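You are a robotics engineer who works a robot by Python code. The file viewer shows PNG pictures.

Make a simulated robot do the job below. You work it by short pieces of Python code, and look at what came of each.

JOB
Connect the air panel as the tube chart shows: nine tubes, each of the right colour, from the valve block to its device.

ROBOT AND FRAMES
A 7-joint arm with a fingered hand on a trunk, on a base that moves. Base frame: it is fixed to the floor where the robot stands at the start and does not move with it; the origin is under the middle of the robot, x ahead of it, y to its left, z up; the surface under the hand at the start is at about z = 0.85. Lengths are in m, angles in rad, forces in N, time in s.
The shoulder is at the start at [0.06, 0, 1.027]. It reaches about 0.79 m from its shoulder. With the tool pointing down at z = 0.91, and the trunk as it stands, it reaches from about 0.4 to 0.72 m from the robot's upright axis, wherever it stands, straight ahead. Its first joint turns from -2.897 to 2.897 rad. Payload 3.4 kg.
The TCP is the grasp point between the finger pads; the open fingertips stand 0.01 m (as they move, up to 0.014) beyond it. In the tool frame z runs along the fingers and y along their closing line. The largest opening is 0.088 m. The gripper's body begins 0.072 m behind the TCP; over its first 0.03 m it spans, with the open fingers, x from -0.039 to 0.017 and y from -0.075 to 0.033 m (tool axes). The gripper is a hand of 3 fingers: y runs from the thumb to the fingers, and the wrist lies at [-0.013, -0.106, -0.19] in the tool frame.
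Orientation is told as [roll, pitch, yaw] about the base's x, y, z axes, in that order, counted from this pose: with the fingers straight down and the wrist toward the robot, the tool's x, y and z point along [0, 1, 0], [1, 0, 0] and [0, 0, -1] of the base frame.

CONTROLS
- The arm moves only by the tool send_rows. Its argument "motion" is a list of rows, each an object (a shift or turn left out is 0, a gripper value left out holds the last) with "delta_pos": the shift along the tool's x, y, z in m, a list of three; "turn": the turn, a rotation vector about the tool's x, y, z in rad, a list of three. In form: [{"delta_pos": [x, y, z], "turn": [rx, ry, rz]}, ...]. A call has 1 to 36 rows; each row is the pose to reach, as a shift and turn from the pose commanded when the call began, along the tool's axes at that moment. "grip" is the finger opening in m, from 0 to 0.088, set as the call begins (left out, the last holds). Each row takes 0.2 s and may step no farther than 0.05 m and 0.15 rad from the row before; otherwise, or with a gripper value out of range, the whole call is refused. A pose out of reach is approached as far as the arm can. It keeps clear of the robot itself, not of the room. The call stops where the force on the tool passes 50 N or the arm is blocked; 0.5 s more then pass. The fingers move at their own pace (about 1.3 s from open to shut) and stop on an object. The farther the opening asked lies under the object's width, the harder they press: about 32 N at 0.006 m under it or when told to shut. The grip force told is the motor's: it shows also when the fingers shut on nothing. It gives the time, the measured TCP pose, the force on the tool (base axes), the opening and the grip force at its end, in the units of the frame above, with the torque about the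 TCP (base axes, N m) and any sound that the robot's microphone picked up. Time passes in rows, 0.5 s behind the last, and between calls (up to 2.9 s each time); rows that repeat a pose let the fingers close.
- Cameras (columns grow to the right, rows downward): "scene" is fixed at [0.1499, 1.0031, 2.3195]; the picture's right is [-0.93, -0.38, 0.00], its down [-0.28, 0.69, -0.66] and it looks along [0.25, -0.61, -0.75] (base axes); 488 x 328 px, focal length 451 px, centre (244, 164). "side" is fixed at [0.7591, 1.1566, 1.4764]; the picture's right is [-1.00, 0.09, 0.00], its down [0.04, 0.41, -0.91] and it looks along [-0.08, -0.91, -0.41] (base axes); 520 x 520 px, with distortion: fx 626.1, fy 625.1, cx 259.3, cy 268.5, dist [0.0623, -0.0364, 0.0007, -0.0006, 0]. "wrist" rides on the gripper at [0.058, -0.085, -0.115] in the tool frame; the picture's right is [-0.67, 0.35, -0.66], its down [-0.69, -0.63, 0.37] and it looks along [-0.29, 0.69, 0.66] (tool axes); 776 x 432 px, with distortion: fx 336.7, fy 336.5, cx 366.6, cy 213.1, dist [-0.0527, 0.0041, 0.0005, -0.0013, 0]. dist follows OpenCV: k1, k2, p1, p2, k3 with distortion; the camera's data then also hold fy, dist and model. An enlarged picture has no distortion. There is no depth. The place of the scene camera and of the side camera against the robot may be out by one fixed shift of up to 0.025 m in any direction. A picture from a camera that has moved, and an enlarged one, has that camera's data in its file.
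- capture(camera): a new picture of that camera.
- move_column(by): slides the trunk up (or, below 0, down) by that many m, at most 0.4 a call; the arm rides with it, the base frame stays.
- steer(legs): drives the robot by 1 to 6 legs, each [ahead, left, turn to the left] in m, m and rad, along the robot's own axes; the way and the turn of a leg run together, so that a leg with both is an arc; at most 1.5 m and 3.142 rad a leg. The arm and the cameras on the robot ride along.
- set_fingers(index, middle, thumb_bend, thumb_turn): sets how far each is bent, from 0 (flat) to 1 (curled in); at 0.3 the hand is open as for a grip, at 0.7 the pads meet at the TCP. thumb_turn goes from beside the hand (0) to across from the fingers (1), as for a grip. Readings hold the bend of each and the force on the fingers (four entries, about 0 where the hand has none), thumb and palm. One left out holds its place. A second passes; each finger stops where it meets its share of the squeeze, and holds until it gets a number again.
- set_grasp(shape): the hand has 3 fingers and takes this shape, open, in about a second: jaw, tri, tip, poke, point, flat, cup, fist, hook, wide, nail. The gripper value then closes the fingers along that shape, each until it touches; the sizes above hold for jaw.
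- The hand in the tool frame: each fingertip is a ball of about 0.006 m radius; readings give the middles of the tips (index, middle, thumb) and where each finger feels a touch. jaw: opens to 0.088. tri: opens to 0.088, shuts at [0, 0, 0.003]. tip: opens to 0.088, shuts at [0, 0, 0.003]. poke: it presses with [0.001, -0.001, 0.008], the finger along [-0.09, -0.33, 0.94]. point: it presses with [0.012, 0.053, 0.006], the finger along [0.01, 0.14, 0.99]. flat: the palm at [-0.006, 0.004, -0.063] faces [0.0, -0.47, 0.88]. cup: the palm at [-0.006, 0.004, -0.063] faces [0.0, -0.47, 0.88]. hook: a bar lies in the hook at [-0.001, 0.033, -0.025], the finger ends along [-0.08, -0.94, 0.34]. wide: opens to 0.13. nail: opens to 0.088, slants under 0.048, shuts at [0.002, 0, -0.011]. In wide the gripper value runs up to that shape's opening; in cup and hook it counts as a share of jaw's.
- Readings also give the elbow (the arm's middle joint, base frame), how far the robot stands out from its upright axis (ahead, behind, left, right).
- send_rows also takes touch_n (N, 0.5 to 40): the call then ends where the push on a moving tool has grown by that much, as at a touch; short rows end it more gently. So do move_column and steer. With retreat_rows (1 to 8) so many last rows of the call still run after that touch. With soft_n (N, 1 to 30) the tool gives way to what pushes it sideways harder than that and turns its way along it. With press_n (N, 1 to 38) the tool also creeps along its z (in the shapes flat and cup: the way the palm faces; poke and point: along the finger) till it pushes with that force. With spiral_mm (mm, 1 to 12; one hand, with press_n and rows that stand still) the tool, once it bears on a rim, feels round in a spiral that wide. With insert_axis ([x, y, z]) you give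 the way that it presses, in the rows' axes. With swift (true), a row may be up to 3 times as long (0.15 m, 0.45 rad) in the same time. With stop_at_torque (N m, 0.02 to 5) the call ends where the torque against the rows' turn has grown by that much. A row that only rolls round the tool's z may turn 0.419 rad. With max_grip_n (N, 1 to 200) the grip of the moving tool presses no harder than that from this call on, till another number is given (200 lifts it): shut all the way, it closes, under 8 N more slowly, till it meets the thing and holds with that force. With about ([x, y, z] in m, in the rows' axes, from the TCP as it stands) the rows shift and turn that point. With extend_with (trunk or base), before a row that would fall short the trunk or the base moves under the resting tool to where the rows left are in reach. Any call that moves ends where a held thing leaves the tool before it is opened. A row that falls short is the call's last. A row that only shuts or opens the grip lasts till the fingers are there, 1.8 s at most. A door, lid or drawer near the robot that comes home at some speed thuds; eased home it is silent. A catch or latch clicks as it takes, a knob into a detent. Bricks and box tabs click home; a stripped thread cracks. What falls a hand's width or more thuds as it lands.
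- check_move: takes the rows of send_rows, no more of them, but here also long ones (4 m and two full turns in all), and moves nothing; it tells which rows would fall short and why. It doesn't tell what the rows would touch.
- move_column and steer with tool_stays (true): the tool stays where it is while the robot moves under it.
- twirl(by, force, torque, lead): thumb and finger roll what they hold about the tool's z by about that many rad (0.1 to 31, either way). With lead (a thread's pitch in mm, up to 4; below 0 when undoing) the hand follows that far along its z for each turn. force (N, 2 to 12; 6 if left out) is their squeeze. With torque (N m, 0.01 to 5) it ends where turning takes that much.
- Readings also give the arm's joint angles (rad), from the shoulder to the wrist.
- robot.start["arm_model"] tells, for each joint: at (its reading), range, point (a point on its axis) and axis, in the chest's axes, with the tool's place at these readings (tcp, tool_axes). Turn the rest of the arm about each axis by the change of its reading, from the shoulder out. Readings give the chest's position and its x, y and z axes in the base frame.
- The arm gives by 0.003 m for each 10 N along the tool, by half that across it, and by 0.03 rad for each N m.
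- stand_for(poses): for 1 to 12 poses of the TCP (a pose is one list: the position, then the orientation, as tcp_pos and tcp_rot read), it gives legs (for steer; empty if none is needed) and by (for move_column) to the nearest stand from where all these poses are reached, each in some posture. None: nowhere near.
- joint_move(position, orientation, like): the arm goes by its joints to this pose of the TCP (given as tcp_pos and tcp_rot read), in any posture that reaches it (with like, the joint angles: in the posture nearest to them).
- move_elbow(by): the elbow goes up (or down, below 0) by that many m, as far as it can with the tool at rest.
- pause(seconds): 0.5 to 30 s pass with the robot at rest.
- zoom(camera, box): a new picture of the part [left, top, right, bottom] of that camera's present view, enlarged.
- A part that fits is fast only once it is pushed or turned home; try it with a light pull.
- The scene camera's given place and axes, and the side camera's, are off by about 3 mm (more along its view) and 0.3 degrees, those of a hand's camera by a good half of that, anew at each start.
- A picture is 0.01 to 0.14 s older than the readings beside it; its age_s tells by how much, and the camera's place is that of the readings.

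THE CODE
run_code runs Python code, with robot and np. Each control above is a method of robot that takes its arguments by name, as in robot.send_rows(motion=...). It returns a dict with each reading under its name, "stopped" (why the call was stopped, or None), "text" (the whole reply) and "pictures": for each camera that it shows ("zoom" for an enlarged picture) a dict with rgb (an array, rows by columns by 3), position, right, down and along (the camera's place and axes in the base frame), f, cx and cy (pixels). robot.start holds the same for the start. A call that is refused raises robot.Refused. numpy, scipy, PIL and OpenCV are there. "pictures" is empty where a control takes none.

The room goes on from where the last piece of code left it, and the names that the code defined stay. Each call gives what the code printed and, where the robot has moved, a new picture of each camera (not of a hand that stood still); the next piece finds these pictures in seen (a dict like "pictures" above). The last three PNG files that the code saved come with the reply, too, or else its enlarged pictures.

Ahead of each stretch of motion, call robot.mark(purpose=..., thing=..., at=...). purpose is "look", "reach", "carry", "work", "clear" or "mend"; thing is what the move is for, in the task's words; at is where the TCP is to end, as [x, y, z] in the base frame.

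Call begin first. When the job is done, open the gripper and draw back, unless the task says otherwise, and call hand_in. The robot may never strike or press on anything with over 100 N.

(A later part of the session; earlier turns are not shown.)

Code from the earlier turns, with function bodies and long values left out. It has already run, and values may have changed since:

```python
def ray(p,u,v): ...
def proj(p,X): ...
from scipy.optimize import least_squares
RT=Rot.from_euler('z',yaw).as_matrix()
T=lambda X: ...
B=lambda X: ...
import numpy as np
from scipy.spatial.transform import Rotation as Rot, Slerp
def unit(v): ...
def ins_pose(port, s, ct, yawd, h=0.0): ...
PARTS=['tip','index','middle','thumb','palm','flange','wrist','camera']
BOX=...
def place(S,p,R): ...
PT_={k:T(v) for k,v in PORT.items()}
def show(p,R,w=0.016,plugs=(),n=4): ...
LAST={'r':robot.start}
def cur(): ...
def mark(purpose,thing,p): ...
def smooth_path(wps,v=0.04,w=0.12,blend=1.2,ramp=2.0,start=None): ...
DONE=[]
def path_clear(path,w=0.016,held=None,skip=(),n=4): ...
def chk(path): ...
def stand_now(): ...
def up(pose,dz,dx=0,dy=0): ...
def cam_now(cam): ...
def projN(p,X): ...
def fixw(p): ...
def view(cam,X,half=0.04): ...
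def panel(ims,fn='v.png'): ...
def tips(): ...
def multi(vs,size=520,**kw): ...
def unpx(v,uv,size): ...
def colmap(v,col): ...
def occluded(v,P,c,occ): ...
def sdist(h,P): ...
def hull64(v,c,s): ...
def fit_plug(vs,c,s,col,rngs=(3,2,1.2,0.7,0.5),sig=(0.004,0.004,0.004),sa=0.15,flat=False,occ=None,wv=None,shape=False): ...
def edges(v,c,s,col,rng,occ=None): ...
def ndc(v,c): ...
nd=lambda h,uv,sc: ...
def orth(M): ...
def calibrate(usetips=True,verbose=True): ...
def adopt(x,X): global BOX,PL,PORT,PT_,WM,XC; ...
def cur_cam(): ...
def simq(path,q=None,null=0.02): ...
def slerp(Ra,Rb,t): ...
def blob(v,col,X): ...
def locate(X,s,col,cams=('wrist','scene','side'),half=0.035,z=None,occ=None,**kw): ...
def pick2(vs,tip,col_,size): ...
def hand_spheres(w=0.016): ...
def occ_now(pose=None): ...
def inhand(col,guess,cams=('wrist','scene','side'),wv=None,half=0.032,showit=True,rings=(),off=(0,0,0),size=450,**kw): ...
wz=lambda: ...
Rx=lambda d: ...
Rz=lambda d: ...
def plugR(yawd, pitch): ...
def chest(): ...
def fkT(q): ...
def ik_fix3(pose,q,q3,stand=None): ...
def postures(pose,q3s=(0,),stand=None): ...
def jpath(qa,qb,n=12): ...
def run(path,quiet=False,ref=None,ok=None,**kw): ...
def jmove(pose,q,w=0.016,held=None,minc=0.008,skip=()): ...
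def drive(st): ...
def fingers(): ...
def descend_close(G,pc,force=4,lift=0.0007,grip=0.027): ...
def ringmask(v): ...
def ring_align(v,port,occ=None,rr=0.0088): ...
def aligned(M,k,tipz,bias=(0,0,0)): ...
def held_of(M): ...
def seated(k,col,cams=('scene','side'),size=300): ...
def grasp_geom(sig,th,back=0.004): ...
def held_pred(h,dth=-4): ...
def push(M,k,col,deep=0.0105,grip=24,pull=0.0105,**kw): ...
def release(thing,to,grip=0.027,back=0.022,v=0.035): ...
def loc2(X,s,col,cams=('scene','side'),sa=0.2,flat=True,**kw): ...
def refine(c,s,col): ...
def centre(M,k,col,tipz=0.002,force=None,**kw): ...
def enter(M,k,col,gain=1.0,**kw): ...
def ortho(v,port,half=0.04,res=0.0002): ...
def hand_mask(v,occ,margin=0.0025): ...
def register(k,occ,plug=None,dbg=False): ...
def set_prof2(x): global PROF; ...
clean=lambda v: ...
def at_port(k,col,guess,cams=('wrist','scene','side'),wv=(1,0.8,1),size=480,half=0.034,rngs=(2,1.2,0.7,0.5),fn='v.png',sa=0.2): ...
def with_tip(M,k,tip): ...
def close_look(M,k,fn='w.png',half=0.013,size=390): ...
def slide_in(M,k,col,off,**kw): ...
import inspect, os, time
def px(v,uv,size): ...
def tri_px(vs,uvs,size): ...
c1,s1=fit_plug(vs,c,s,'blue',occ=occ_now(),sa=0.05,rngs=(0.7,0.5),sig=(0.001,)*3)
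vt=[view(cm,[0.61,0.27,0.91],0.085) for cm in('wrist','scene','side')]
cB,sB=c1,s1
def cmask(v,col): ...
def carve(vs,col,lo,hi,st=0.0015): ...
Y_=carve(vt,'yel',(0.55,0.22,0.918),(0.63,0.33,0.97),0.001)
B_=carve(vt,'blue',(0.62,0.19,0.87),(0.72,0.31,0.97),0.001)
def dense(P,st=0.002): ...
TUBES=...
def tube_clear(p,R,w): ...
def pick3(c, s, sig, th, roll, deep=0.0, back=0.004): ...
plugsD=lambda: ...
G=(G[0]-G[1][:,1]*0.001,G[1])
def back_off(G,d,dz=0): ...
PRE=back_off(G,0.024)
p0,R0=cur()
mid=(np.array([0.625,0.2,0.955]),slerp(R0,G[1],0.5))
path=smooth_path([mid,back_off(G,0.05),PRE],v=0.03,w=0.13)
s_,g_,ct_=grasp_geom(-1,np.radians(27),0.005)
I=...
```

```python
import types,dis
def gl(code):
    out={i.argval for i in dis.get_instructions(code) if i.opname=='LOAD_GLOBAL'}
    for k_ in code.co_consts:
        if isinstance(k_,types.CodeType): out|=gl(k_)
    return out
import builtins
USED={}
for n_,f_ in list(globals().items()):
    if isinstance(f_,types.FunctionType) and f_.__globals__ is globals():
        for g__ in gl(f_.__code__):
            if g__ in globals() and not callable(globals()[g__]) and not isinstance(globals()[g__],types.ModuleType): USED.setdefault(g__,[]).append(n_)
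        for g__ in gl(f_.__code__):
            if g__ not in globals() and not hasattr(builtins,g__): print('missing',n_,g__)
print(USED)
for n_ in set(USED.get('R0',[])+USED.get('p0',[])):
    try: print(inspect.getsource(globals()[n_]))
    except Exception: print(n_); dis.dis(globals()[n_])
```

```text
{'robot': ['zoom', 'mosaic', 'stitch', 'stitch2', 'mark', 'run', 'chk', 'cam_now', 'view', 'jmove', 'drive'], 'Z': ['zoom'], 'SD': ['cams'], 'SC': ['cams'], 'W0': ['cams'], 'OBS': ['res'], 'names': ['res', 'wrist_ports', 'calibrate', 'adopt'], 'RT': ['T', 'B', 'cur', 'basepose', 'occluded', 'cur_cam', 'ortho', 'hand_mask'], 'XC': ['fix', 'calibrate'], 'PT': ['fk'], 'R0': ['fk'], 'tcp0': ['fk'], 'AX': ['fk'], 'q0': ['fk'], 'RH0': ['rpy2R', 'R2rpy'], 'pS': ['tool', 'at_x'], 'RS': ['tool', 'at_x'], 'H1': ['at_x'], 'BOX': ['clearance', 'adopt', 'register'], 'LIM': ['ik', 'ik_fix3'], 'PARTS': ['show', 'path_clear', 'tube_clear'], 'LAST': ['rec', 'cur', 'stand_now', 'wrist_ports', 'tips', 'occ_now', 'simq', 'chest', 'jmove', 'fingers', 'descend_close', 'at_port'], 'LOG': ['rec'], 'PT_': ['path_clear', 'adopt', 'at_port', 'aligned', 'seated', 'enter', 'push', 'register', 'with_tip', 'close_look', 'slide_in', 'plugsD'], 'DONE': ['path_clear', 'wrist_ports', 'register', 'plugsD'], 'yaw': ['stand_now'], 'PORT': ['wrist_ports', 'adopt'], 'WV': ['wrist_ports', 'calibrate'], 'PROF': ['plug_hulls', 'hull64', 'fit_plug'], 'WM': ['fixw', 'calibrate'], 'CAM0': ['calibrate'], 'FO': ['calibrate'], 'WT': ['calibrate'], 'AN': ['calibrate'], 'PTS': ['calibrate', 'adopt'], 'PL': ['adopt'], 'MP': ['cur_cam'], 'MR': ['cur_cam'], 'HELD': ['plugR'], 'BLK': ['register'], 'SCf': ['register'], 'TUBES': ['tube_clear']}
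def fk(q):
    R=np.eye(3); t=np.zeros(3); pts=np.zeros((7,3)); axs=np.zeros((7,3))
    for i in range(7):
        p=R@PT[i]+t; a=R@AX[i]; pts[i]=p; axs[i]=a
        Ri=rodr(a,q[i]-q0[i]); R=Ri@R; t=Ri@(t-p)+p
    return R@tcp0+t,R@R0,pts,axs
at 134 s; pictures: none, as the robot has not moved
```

```python
R0=np.array(robot.start['arm_model']['tool_axes']).T; R0=Rot.from_matrix(R0).as_matrix()
print(RT); yaw=float(np.arctan2(B([1,0,0])[1],B([1,0,0])[0])); print(yaw, stand_now())
CONST={k_:(globals()[k_].copy() if isinstance(globals()[k_],np.ndarray) else globals()[k_]) for k_ in('R0','yaw','RT','XC','PT','tcp0','AX','q0','RH0','LIM','WM','MP','MR','Z','SCf','PROF','T','B')}
def guard():
    for k_,v_ in CONST.items():
        g_=globals()[k_]
        if not(g_ is v_ or (isinstance(v_,np.ndarray) and isinstance(g_,np.ndarray) and g_.shape==v_.shape and np.allclose(g_,v_))): print('restored',k_); globals()[k_]=v_
qn=np.array(LAST['r']['joint angles']); f_=fkT(qn); pn,Rn=cur()
print((f_[0]-pn)*1e3, Rot.from_matrix(f_[1]@Rn.T).as_rotvec())
print(simq(path).round(2))
for yw in(-35,-25,-15,-5):
    I=ins_pose(PT_['1A'],s_,ct_,yw,0.0); print(yw,[q.round(2) for q in postures(I)][:2])
```

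```text
[[ 0.9078  0.4194  0.    ]
 [-0.4194  0.9078 -0.    ]
 [-0.      0.      1.    ]]
-0.4327567055665194 [ 0.1484 -0.0971 -0.0112]
[ 1.4404 -4.2735 -0.5843] [-0.0001  0.0026 -0.0025]
[[-0.52  0.77  0.01  2.23 -0.14 -1.11  1.36  0.  ]
 [-0.53  0.71 -0.01  2.22 -0.18 -1.01  1.33  0.  ]
 [-0.54  0.64 -0.04  2.21 -0.24 -0.87  1.29  0.  ]
 [-0.55  0.58 -0.06  2.18 -0.31 -0.72  1.25  0.  ]
 [-0.56  0.54 -0.07  2.15 -0.38 -0.57  1.23  0.  ]
 [-0.56  0.5  -0.06  2.1  -0.47 -0.43  1.23  0.  ]
 [-0.55  0.49 -0.03  2.04 -0.58 -0.28  1.24  0.  ]
 [-0.49  0.49  0.06  1.96 -0.72 -0.13  1.27  0.  ]
 [-0.38  0.52  0.23  1.88 -0.84  0.05  1.25  0.  ]
 [-0.3   0.57  0.38  1.79 -0.87  0.22  1.16  0.  ]
 [-0.3   0.63  0.45  1.69 -0.87  0.37  1.05  0.  ]
 [-0.35  0.68  0.45  1.58 -0.85  0.5   0.93  0.  ]
 [-0.42  0.74  0.42  1.47 -0.83  0.62  0.82  0.  ]
 [-0.47  0.81  0.4   1.4  -0.85  0.68  0.78  0.  ]
 [-0.48  0.82  0.39  1.39 -0.86  0.68  0.78  0.  ]]
-35 [array([-0.82,  0.75,  0.  ,  2.2 ,  0.6 , -1.04,  1.16]), array([-0.82,  0.75,  0.  ,  2.2 , -2.54,  1.04, -1.98])]
-25 [array([-0.7 ,  0.74,  0.  ,  2.24,  0.28, -1.04,  1.22])]
-15 [array([-0.57,  0.74,  0.  ,  2.23, -0.05, -1.03,  1.28])]
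-5 [array([-0.46,  0.76,  0.  ,  2.18,  2.77,  1.01, -1.79]), array([-0.46,  0.76,  0.  ,  2.18, -0.37, -1.01,  1.35])]
at 134 s; pictures: none, as the robot has not moved
```

```python
mark('mend','blue tube, free plug',G[0])
r=run(path,grip=0.022); fingers(); print(r['joint angles'])
pc=cur_cam(); occ=occ_now(pc)
vs=[view(cm,cB+[0,0,0.008],0.034) for cm in('wrist','scene','side')]
c2,s2=fit_plug(vs[:1],cB,sB,'blue',occ=occ,sa=0.03,sig=(0.002,)*3,rngs=(2.5,1.5,1.0,0.6)); print('wrist only',(c2-cB)*1e3,s2)
c3,s3=fit_plug(vs,c2,s2,'blue',occ=occ,sa=0.03,sig=(0.002,)*3,rngs=(1.0,0.6)); print('all',(c3-cB)*1e3,s3)
panel(multi(vs,560,plugs=[(c3,s3)],balls=tips()[::2],gain=1.4),'v.png'); print(pc[0]-cur()[0], pc[0]-PRE[0])
```

```text
t 137.1 stop None | tcp [0.634  0.2444 0.9234] F [ 0.2 -0.5  0.4] w 0.0218 gf 0.1 | chest z 1.1179 q [-0.4   0.84  0.5   1.41 -0.96  0.71  0.83]
   err mm [-3.5 -0.4 -0.3] mrad [-6.   2.4  2.4]
   tips [[-0.0003, 0.016, 0.0033], [0.0003, -0.0182, 0.001]] touch None [0.0, 0.0, 0.0, 0.1, 0.1, 0.1]
[-0.401, 0.838, 0.497, 1.412, -0.965, 0.714, 0.829]
wrist only [ 1.0724  3.0062 -0.1782] [ 0.321  -0.8449 -0.4279]
all [0.4748 3.6568 0.4803] [ 0.3212 -0.8421 -0.4333]
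[ 0.0012  0.0025 -0.0002] [-0.0023  0.0021 -0.0005]
at 137 s; pictures: scene, wrist, side, v.png
```

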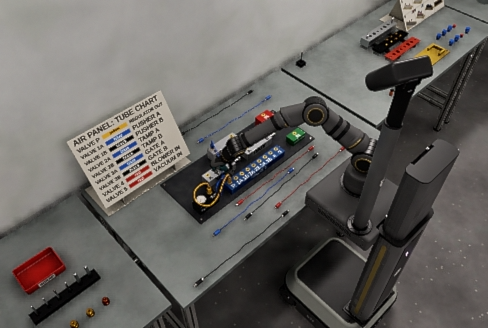

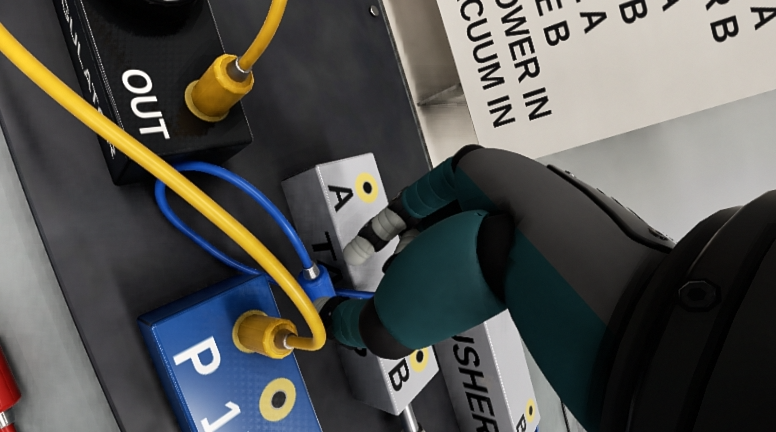

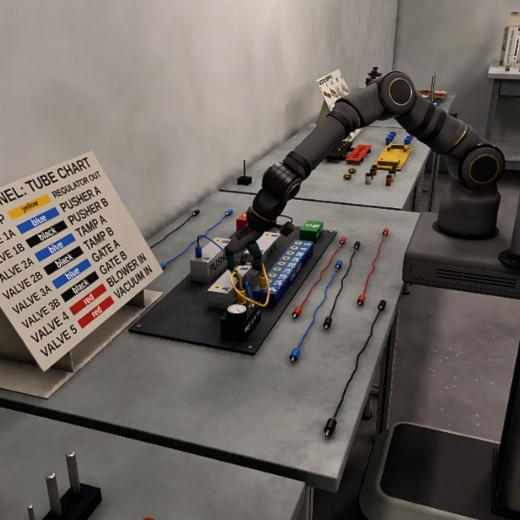

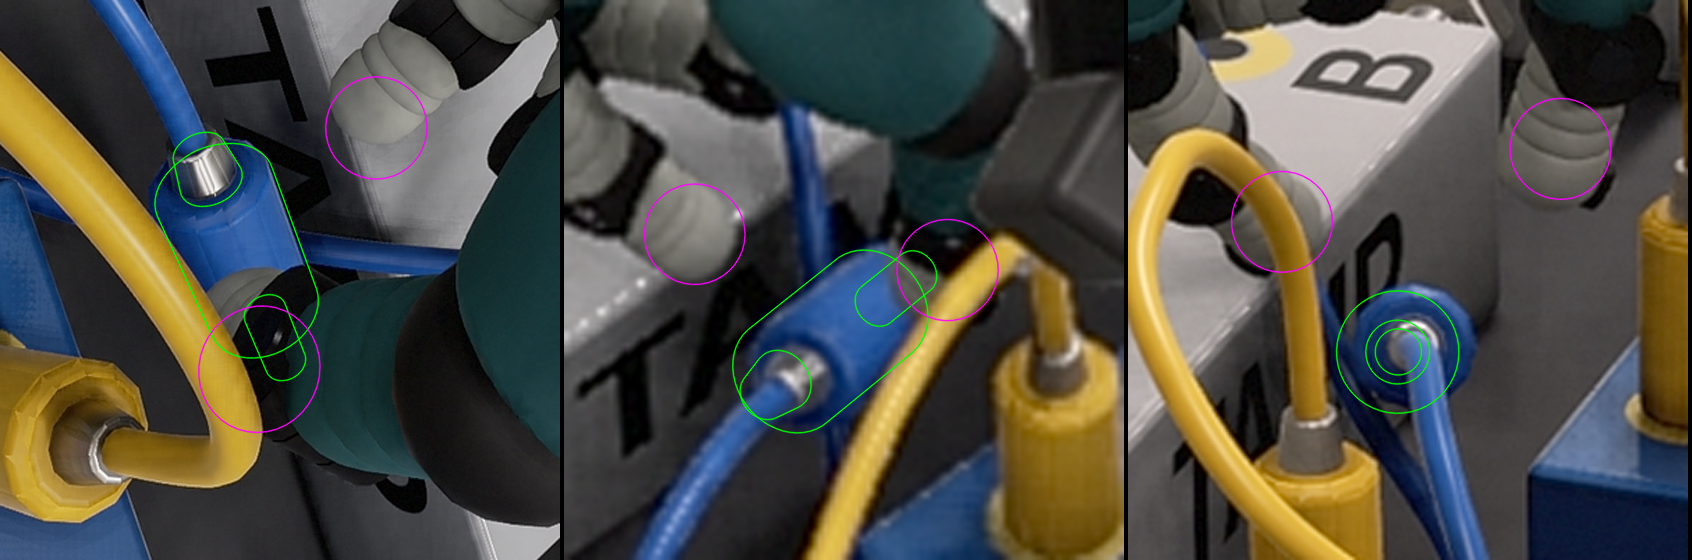

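```python
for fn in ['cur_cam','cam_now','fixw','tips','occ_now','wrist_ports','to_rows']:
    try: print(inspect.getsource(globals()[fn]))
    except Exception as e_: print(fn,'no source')
ims=[]
for k_ in('1A','TA','TB','1B'):
    try:
        v=view('wrist',PT_[k_],0.018); q_,info=ring_align(v,PT_[k_],occ); print(k_,info); ims+=multi([v],330,rings=[PT_[k_]],gain=1.3)
    except Exception as e_: print(k_,e_)
v=view('wrist',PT_['P']+[0,0,0.013],0.025); ims+=multi([v],330,plugs=[(PT_['P']+[0,0,0.013],np.array([0,0,-1.]))],gain=1.3)
panel(ims,'v.png')
vs=[view(cm,cB+[0,0,0.004],0.025) for cm in('wrist','scene','side')]
panel(multi(vs,500,plugs=[(cB,sB)],gain=1.4),'w.png')
```

```text
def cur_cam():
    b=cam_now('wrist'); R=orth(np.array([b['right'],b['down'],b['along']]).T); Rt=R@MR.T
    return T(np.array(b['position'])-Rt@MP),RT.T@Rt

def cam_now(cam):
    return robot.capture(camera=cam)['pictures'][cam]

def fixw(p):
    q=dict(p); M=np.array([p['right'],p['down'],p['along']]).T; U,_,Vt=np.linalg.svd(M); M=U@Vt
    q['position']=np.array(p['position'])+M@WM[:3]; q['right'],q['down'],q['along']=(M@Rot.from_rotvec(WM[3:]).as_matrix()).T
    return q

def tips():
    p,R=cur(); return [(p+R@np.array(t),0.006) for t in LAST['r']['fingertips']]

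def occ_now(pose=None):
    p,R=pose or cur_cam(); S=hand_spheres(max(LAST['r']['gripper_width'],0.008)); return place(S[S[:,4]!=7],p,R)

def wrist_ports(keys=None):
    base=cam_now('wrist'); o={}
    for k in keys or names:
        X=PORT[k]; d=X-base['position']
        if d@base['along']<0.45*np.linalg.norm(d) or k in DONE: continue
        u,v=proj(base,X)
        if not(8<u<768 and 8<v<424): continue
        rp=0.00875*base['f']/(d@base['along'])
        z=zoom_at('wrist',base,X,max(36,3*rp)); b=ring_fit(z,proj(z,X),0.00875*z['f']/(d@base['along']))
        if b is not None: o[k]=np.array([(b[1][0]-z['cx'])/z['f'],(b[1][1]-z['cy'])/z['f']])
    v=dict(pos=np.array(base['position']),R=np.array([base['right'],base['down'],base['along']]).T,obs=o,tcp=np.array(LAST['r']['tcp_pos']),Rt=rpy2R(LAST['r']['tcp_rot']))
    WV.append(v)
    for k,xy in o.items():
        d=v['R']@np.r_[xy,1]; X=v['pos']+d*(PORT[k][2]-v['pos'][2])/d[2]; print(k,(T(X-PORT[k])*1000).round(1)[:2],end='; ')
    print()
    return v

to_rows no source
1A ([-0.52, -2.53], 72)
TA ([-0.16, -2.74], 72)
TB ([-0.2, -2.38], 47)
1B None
at 137 s; pictures: v.png, w.png
```

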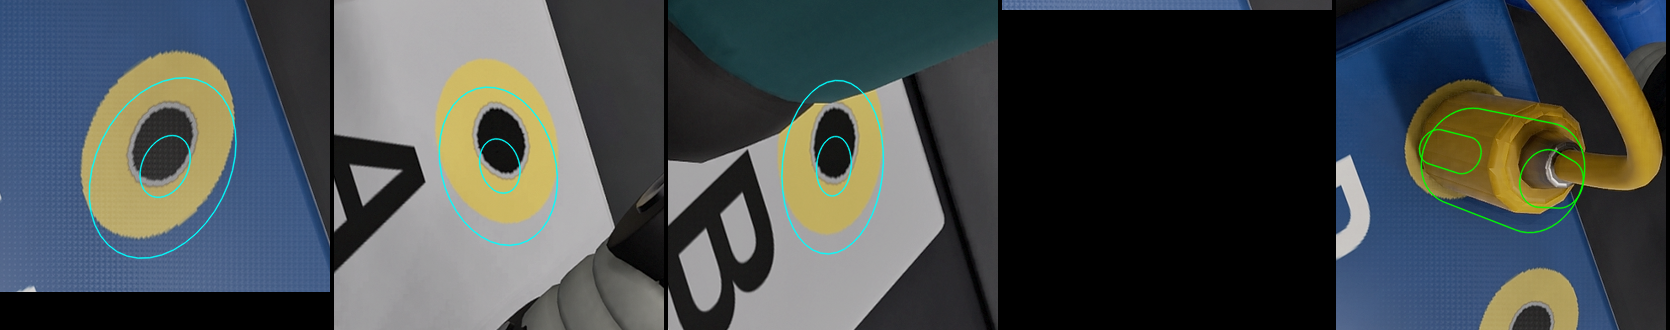

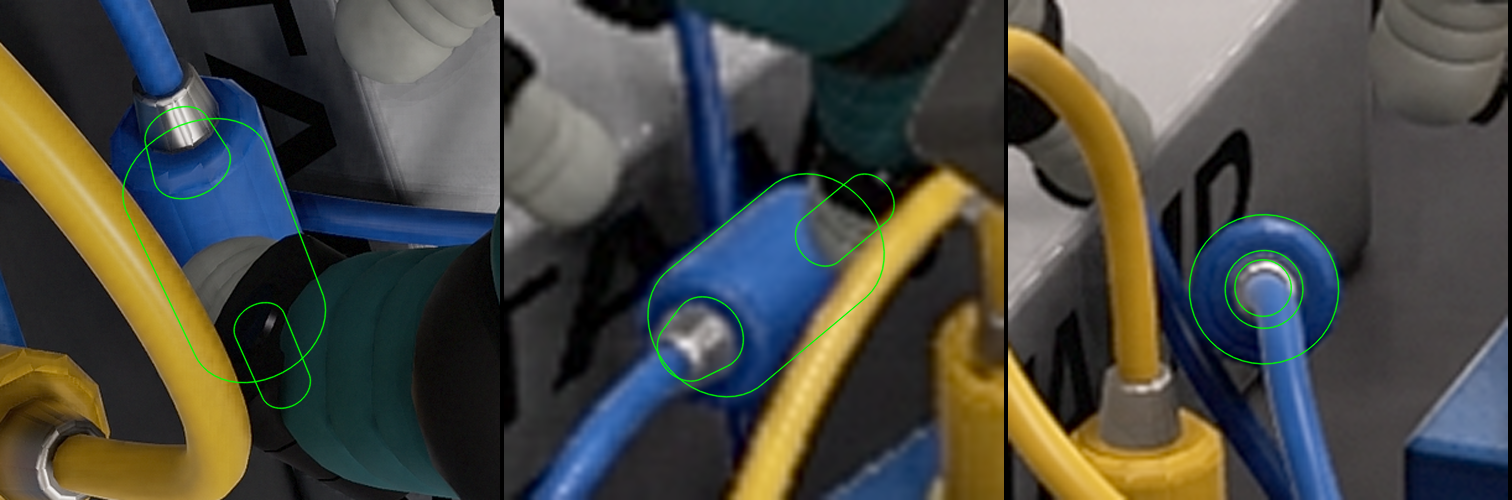

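```python
for f in os.listdir('.'):
    if f.endswith('.png'): os.remove(f)
def ring_pose(keys=None,verbose=True):
    # true hand pose from the port rings seen by the wrist camera; returns pose, shift
    pc=cur_cam(); occ=occ_now(pc); base=fixw(cam_now('wrist')); o=T(base['position']); obs=[]
    for k in keys or PT_:
        if k in DONE: continue
        X=B(PT_[k]); d=X-base['position']
        if d@base['along']<0.45*np.linalg.norm(d) or np.linalg.norm(d)>0.33: continue
        u,v_=proj(base,X)
        if not(15<u<761 and 15<v_<417): continue
        try:
            v=view('wrist',PT_[k],0.018); q,info=ring_align(v,PT_[k],occ)
            if info is not None: q,info=ring_align(q,PT_[k],occ)
        except Exception: continue
        if info is None or info[1]<40: continue
        uv=projN(q,X); obs.append((k,T(ray(v,*uv)[1]),info[1]))
    if not obs: print('no rings'); return pc,np.zeros(3),np.zeros(3)
    def rs(x):
        Rr=Rot.from_rotvec(x[3:]*1e-3); out=[x[:3]/1.5,x[3:]/3.0]
        for k,d,n in obs: out.append(np.cross(PT_[k]-o-x[:3]*1e-3,Rr.apply(unit(d)))*1e3/(0.3 if n>60 else 0.5))
        return np.concatenate(out)
    so=least_squares(rs,np.zeros(6),loss='soft_l1'); x=so.x; Rr=Rot.from_rotvec(x[3:]*1e-3).as_matrix()
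    p=o+x[:3]*1e-3+Rr@(pc[0]-o)
    if verbose: print('rings',[k for k,_,_ in obs],'tcp shift mm',((p-pc[0])*1e3).round(1),'rot',x[3:].round(1),'res',np.abs(so.fun[6:]).max().round(1),'vs reading',((p-cur()[0])*1e3).round(1))
    return (p,Rr@pc[1]),x[:3]*1e-3,x[3:]*1e-3
tp,dx_,dr_=ring_pose()
def moved(v,dx,dr):
    q=dict(v); q['position']=v['position']+B(dx); Rr=Rot.from_rotvec(B(dr))
    for k in('right','down','along'): q[k]=Rr.apply(v[k])
    return q
vs[0]=moved(vs[0],dx_,dr_)
c3,s3=fit_plug(vs,cB,sB,'blue',occ=occ_now(tp),sa=0.03,sig=(0.002,)*3,rngs=(1.5,1.0,0.6)); print('all',(c3-cB)*1e3,s3)
panel(multi(vs,450,plugs=[(c3,s3)],balls=[(tp[0]+tp[1]@np.array(t),0.006) for t in([0,0.017,0.003],[0,-0.018,0.0025])],gain=1.4),'w.png')
G=pick3(c3,s3,-1,np.radians(34),np.radians(-11),0.0013,back=0.005); G=(G[0]-G[1][:,1]*0.0008,G[1])
print(G[0],tp[1].T@(G[0]-tp[0]))
path=[back_off(G,d) for d in(0.019,0.013,0.008,0.004,0.001,0.0)]
r=run(path,ref=tp,touch_n=2.5); fingers()
tp,dx_,dr_=ring_pose(); print('true-G in tool mm',(G[1].T@(tp[0]-G[0])*1e3).round(1))
vs=[view(cm,c3+[0,0,0.003],0.03) for cm in('wrist','scene','side')]; vs[0]=moved(vs[0],dx_,dr_)
panel(multi(vs,560,plugs=[(c3,s3)],balls=[(tp[0]+tp[1]@np.array(t),0.006) for t in([0,0.017,0.003],[0,-0.018,0.0025])],gain=1.4),'v.png')
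```

```text
rings ['1A', 'TA', 'TB'] tcp shift mm [-0.3 -2.6 -0.5] rot [-1.   0.8  0.3] res 0.3 vs reading [ 0.9 -0.1 -0.7]
all [-0.5534  2.1973  0.7522] [ 0.3435 -0.8331 -0.4335]
[0.6349 0.2422 0.901 ] [0.0013 0.0028 0.0216]
t 138.7 stop None | tcp [0.6367 0.2439 0.9019] F [-0.7 -1.5  0.4] w 0.0218 gf 0.0 | chest z 1.1179 q [-0.4   0.87  0.47  1.42 -0.99  0.65  0.84]
   err mm [1.9 1.7 0.9] mrad [ 3.7 -1.3 -0.8]
   tips [[-0.0003, 0.016, 0.0033], [0.0003, -0.0182, 0.001]] touch [[-0.0011, 0.0245, 0.0017], None, None] [0.7, 0.0, 0.1, 0.0, 0.0, 0.0]
rings ['TA', 'TB'] tcp shift mm [-0.2 -1.2  1.1] rot [-0.7 -0.4 -0.7] res 0.1 vs reading [ 0.1 -0.9 -0. ]
true-G in tool mm [-0.3  1.9 -1.2]
at 139 s; pictures: scene, wrist, side, w.png, v.png
```

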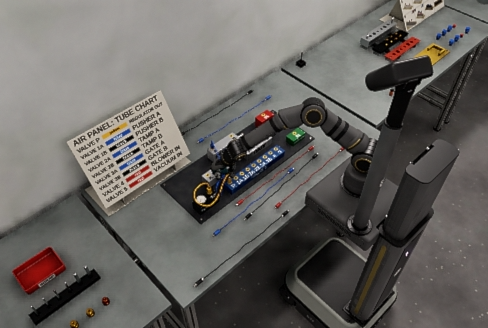

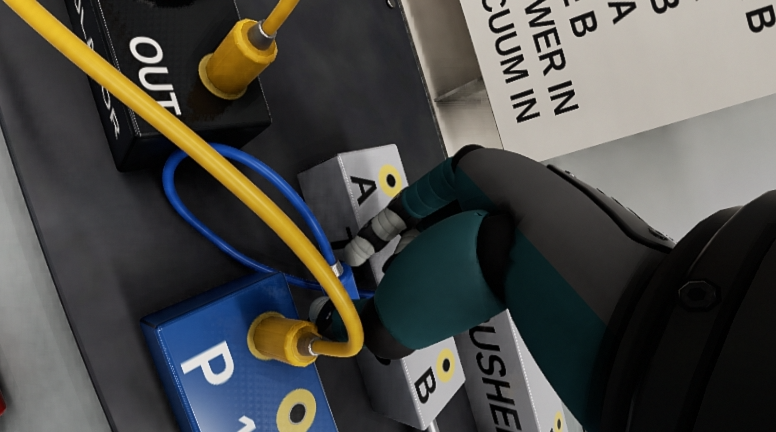

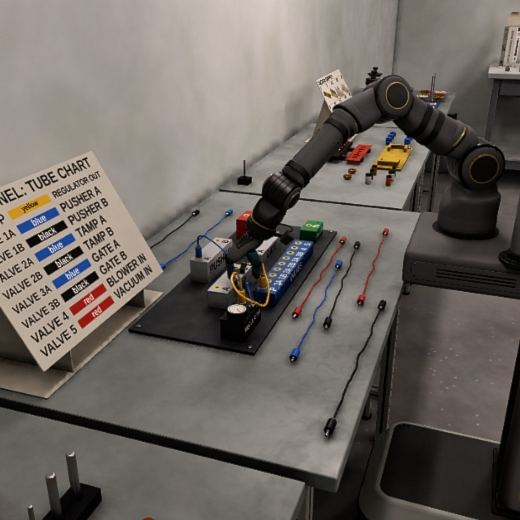

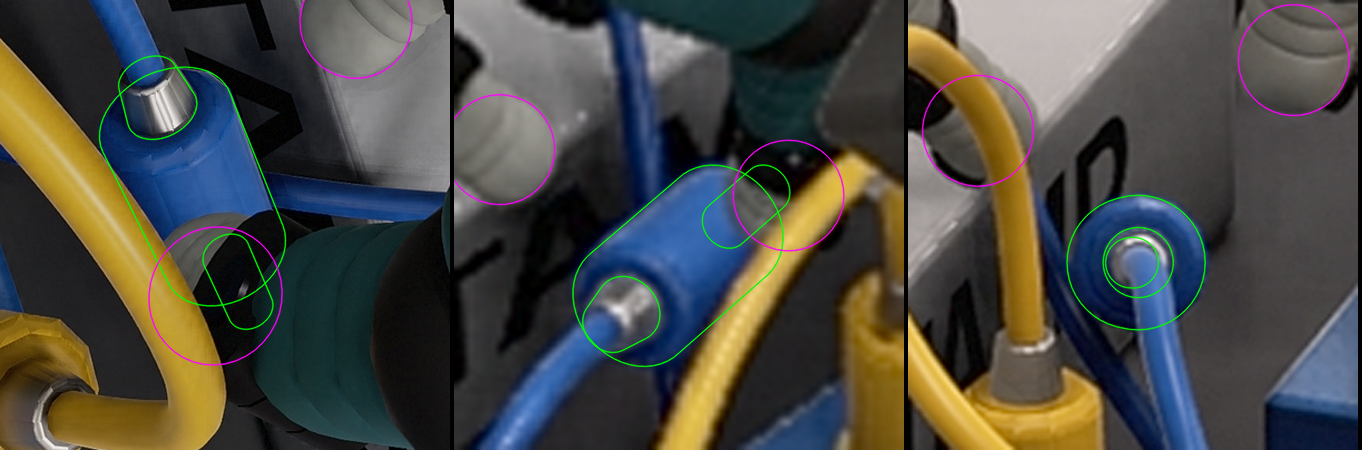

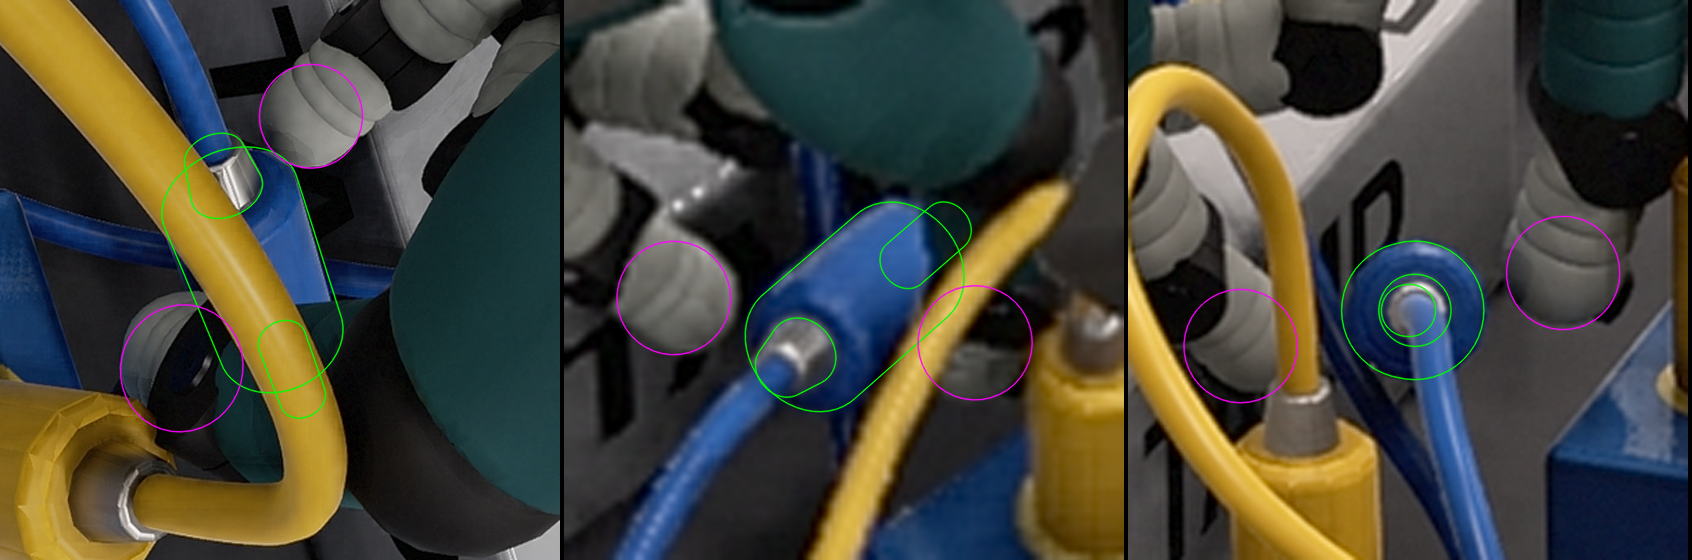

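```python
for f in os.listdir('.'):
    if f.endswith('.png'): os.remove(f)
st_,gt_,_=grasp_geom(-1,np.radians(34))
G2=(tp[0]+tp[1]@(gt_*0.0018+st_*0.002+[0,-0.0013,0]),tp[1])
r=run([G2],ref=tp); fingers()
vs=[view(cm,c3+[0,0,0.003],0.03) for cm in('side',)]
r=run([G2],ref=G2,grip=0.0,max_grip_n=4.5); fingers()
vs+=[view(cm,c3+[0,0,0.003],0.03) for cm in('side','scene','wrist')]
panel(multi(vs,450,gain=1.4),'v.png')
hB=(G2[1].T@s3,G2[1].T@(c3+s3*0.001-G2[0])); print(hB)
hp=held_pred(hB,-6); hp=(hp[0],hp[1]*[1,0,1]+[0,-0.0005,0])
HOV=ins_pose(PT_['1A'],hp[0],hp[1],-18,0.0175)
lift=back_off(G2,0.028); lift=(lift[0]+[0.002,-0.006,0],lift[1])
path=smooth_path([lift,(np.array([0.622,0.205,0.95]),slerp(G2[1],HOV[1],0.55)),up(HOV,0.008),HOV],v=0.03,w=0.14,start=G2,blend=0.8)
print(len(path),path_clear(path[2:],0.009,hp)); print([tube_clear(*p_,0.009)[0] for p_ in path]); print(simq(path)[::2].round(2))
```

```text
t 139.4 stop None | tcp [0.6362 0.2415 0.9011] F [1.4 1.2 1.3] w 0.0224 gf 0.1 | chest z 1.1179 q [-0.4   0.86  0.47  1.44 -1.    0.64  0.86]
   err mm [0.4 0.1 1.5] mrad [0.6 0.9 1. ]
   tips [[-0.0003, 0.016, 0.0033], [-0.0001, -0.0172, 0.0016]] touch [None, None, [0.0039, -0.0303, -0.0118]] [0.3, 0.0, 0.1, 0.1, 1.5, 0.0]
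t 140.8 stop None | tcp [0.6357 0.2417 0.9006] F [-0.4 -0.3 -0.9] w 0.0121 gf 4.5 | chest z 1.1178 q [-0.4   0.86  0.47  1.44 -1.    0.64  0.86]
   err mm [-0.   0.4  1. ] mrad [0.6 0.9 1. ]
   tips [[0.0011, 0.0109, 0.0025], [0.0003, -0.0116, 0.0024]] touch [[0.0004, 0.0073, 0.0028], None, [0.0004, -0.0083, 0.0023]] [4.0, 0.0, 0.1, 0.0, 4.1, 0.0]
(array([-0.8301, -0.0001,  0.5576]), array([-0.0042, -0.0003,  0.0038]))
14 [('valve', (0.0065, 'tip', 11)), ('plugP', (0.0134, 'tip', 0)), ('tamp', (0.0228, 'tip', 0)), ('plate', (0.0431, 'tip', 11))]
[('yel', np.float64(-0.3), 'thumb'), ('yel', np.float64(10.1), 'thumb'), ('yel', np.float64(12.6), 'thumb'), ('yel', np.float64(14.2), 'thumb'), ('yel', np.float64(17.5), 'thumb'), ('yel', np.float64(19.5), 'tip'), ('yel', np.float64(22.1), 'tip'), ('yel', np.float64(23.7), 'tip'), ('yel', np.float64(23.5), 'tip'), ('yel', np.float64(22.6), 'tip'), ('yel', np.float64(22.2), 'tip'), ('yel', np.float64(22.4), 'tip'), ('yel', np.float64(22.9), 'tip'), ('yel', np.float64(23.0), 'tip')]
[[-0.43  0.85  0.44  1.43 -0.95  0.64  0.83  0.  ]
 [-0.38  0.71  0.41  1.59 -0.89  0.47  0.96  0.  ]
 [-0.43  0.58  0.24  1.8  -0.93  0.18  1.27  0.  ]
 [-0.88  0.52 -0.33  1.97 -0.82 -0.19  1.54  0.  ]
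 [-1.01  0.54 -0.48  2.11 -0.43 -0.45  1.42  0.  ]
 [-0.97  0.58 -0.41  2.21 -0.15 -0.69  1.38  0.  ]
 [-0.95  0.67 -0.34  2.26  0.03 -0.92  1.46  0.  ]]
at 141 s; pictures: scene, wrist, side, v.png
```

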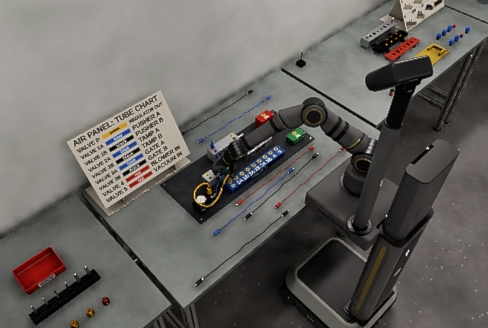

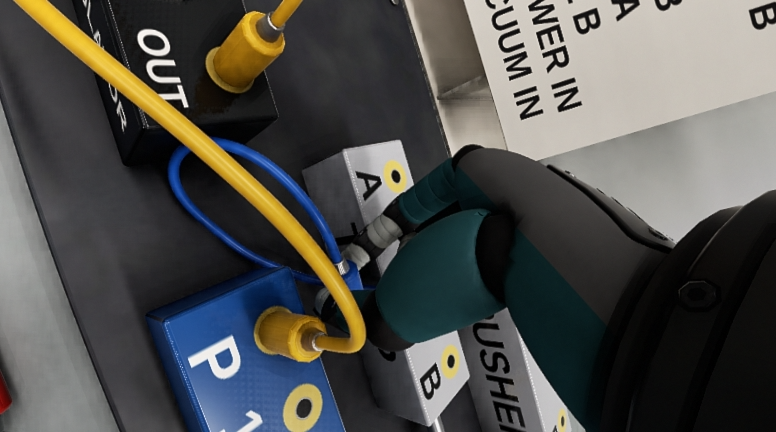

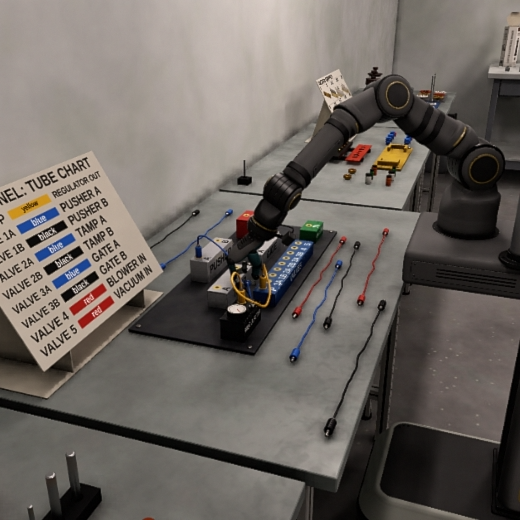

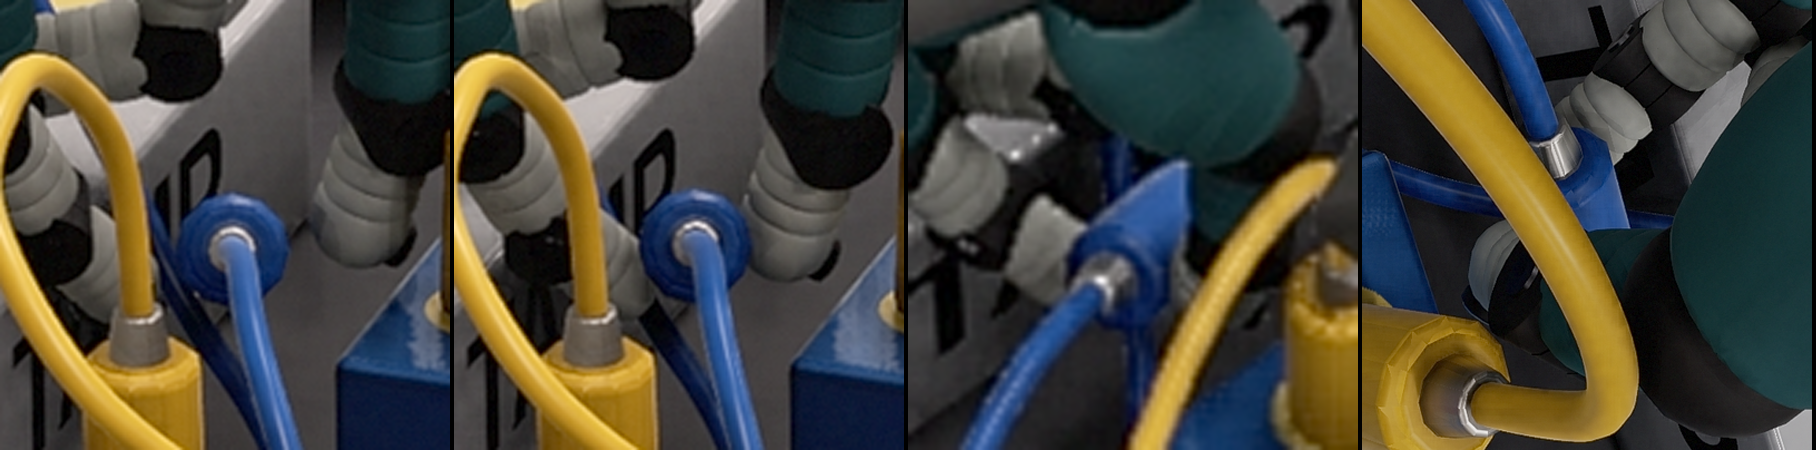

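```python
def at_port2(k,col,guess,wv=(1,0.8,1),size=560,half=0.03,rngs=(3,2,1.2,0.7,0.5),fn='v.png',sa=0.15,sig=0.002):
    tp,dx,dr=ring_pose(); p,R=tp; c=p+R@guess[1]; s=R@guess[0]; port=PT_[k]; occ=occ_now(tp)
    vs=[view(cm,(c+port)/2+[0,0,0.006],half) for cm in('wrist','scene','side')]; vs[0]=moved(vs[0],dx,dr)
    c,s=fit_plug(vs,c,s,col,occ=occ,wv=wv,sa=sa,rngs=rngs,sig=(sig,)*3)
    tip=c+s*0.025; st=R.T@s; g=unit(np.cross(st,[0,1,0])); g*=np.sign(g[2]); ct=R.T@(c-p)
    print(' tip-port mm',((tip-port)*1e3).round(1),'axis',s.round(3),'theta %.1f yaw %.1f along %.1f depth %.1f y %.1f'%(np.degrees(np.arctan2(st[2],abs(st[0]))),np.degrees(np.arcsin(st[1])),(ct-[0,0,0.003])@st*1e3,(ct-[0,0,0.003])@g*1e3,ct[1]*1e3))
    panel(multi(vs,size,plugs=[(c,s)],rings=[port],gain=1.5),fn); LAST['vs']=vs
    return tp,c,s
mark('carry','blue tube to valve 1A',HOV[0])
r=run(path,ref=G2); fingers()
M=at_port2('1A','blue',hp); close_look(M,'1A')
```

```text
t 144.2 stop None | tcp [0.6021 0.1983 0.9305] F [ 0.1  0.5 -0.6] w 0.012 gf 4.6 | chest z 1.1184 q [-1.04  0.72 -0.43  2.26  0.04 -0.96  1.55]
   err mm [ 1.2 -1.3  1.7] mrad [-1.  -2.8 -2.1]
   tips [[0.0011, 0.0109, 0.0025], [0.0003, -0.0116, 0.0024]] touch [[-0.0005, 0.0074, 0.002], None, [0.0, -0.0081, 0.0016]] [3.9, 0.0, 0.0, 0.0, 3.8, 0.0]
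rings ['TA', 'PB'] tcp shift mm [-0.5  1.5 -0. ] rot [-0.3 -0.1  1.9] res 0.2 vs reading [-0.7  0.7 -0.5]
 tip-port mm [ 1.  -1.5  6.3] axis [ 0.036 -0.003 -0.999] theta 28.3 yaw 2.0 along 4.5 depth -2.5 y -0.6
at 144 s; pictures: scene, wrist, side, v.png, w.png
```

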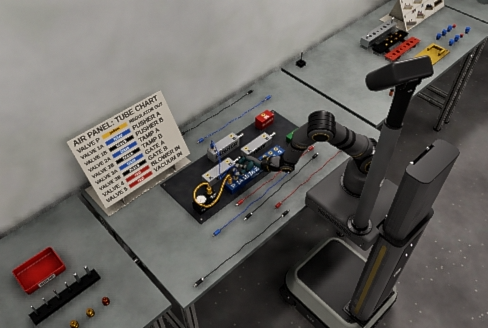

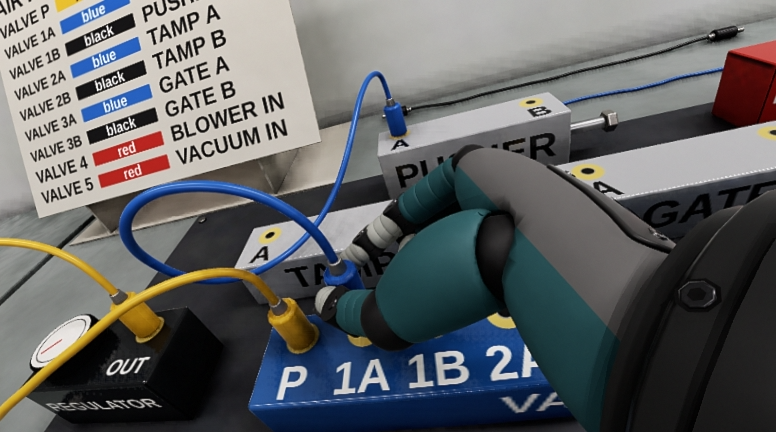

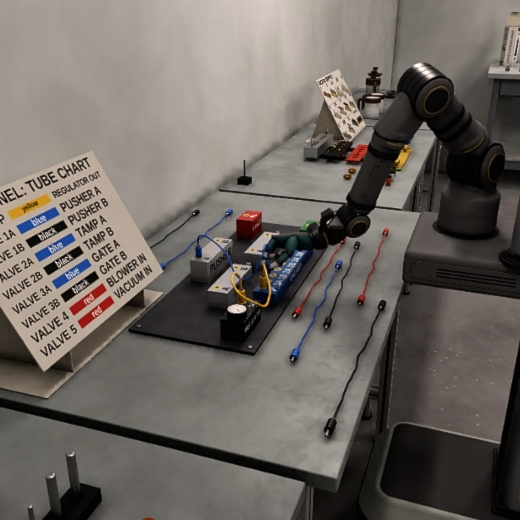

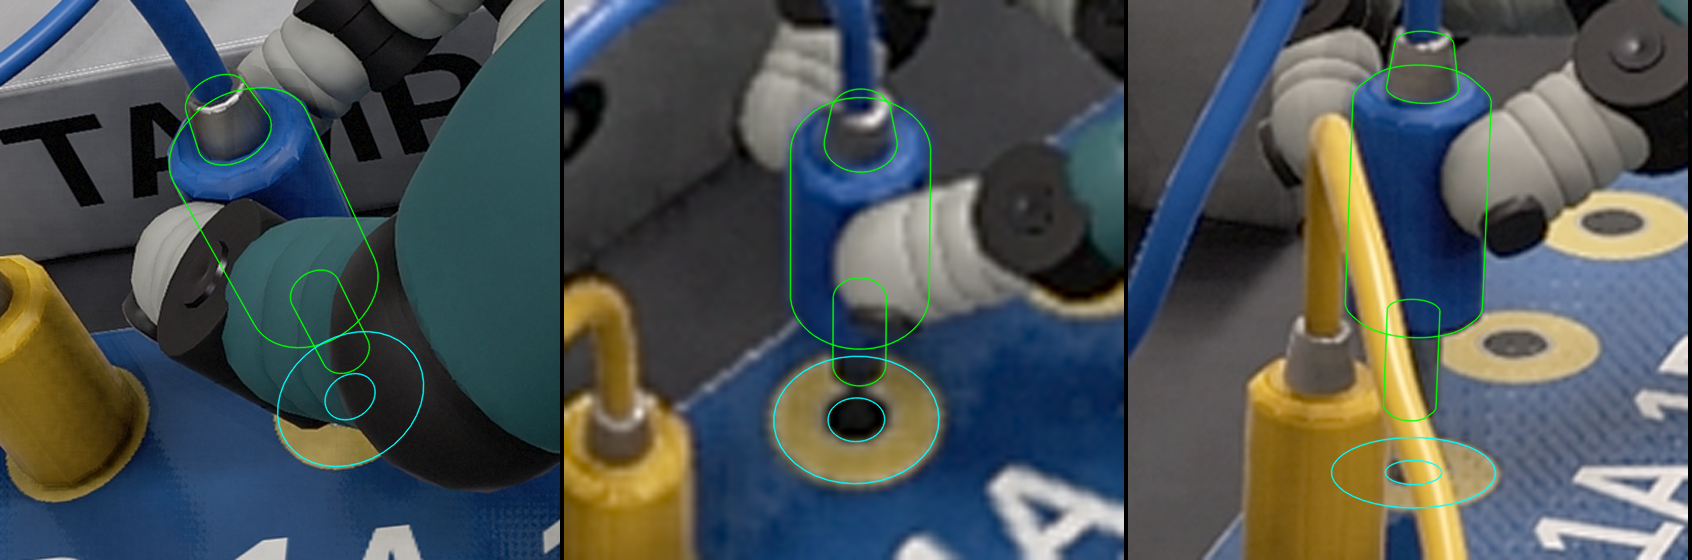

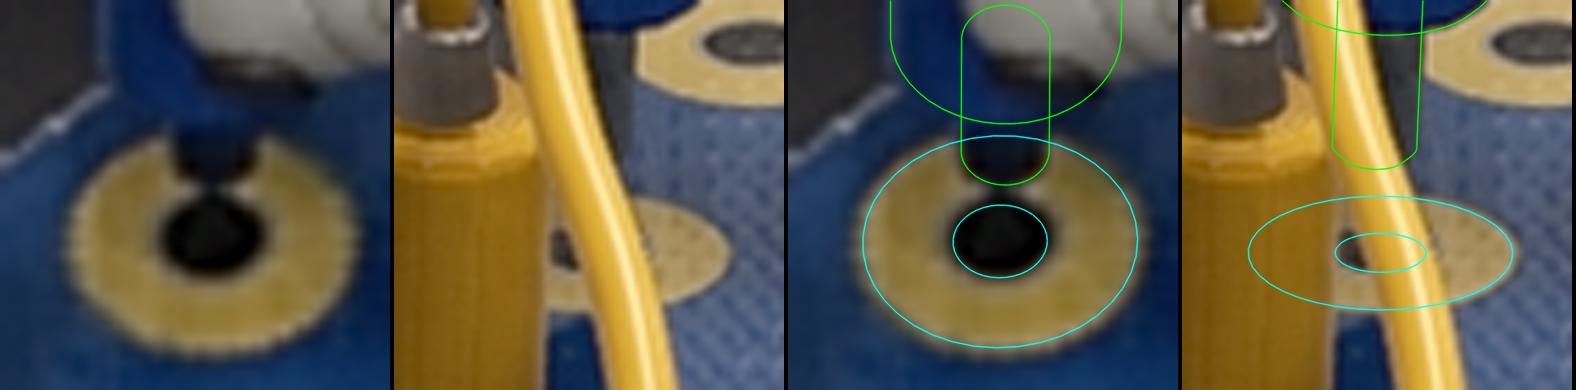

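```python
def enter2(M,k,col,bias=(0,0),tn=5,**kw):
    (p,R),c,s=M; d=PT_[k]-(c+s*0.025); h=-d[2]; d[:2]+=np.array(bias)*1e-3
    zs=([min(h,0.0025)] if h>0.001 else [])+[0.0005,-0.002,-0.004,-0.0058]
    r=run([(p+d+[0,0,dz],R) for dz in zs],ref=M[0],touch_n=tn); fingers()
    return at_port2(k,col,held_of(M),**kw)
mark('work','blue tube into valve 1A',M[0][0]-[0,0,0.018])
M=enter2(M,'1A','blue',bias=(0,0.2)); close_look(M,'1A')
```

```text
t 145.6 stop None | tcp [0.6005 0.1982 0.9199] F [-0.1 -0.2  2.7] w 0.0121 gf 4.6 | chest z 1.1184 q [-1.03  0.77 -0.41  2.24  0.06 -0.99  1.55]
   err mm [ 0.2 -2.4  2. ] mrad [ 2.2 -3.3  2.4]
   tips [[0.0017, 0.011, 0.0031], [0.0012, -0.0121, 0.0026]] touch [[0.0002, 0.007, 0.0033], None, [0.0008, -0.0065, 0.0015]] [4.1, 0.0, 0.1, 0.0, 3.8, 0.0]
rings ['TA', 'PB', 'GA'] tcp shift mm [ 0.1  1.8 -0. ] rot [-0.8 -0.5  2. ] res 0.3 vs reading [-0.1  1.9 -1.4]
 tip-port mm [ 1.2 -1.2 -2.9] axis [ 0.061 -0.006 -0.998] theta 28.5 yaw 3.3 along 2.2 depth -3.1 y 0.1
at 146 s; pictures: scene, wrist, side, v.png, w.png
```

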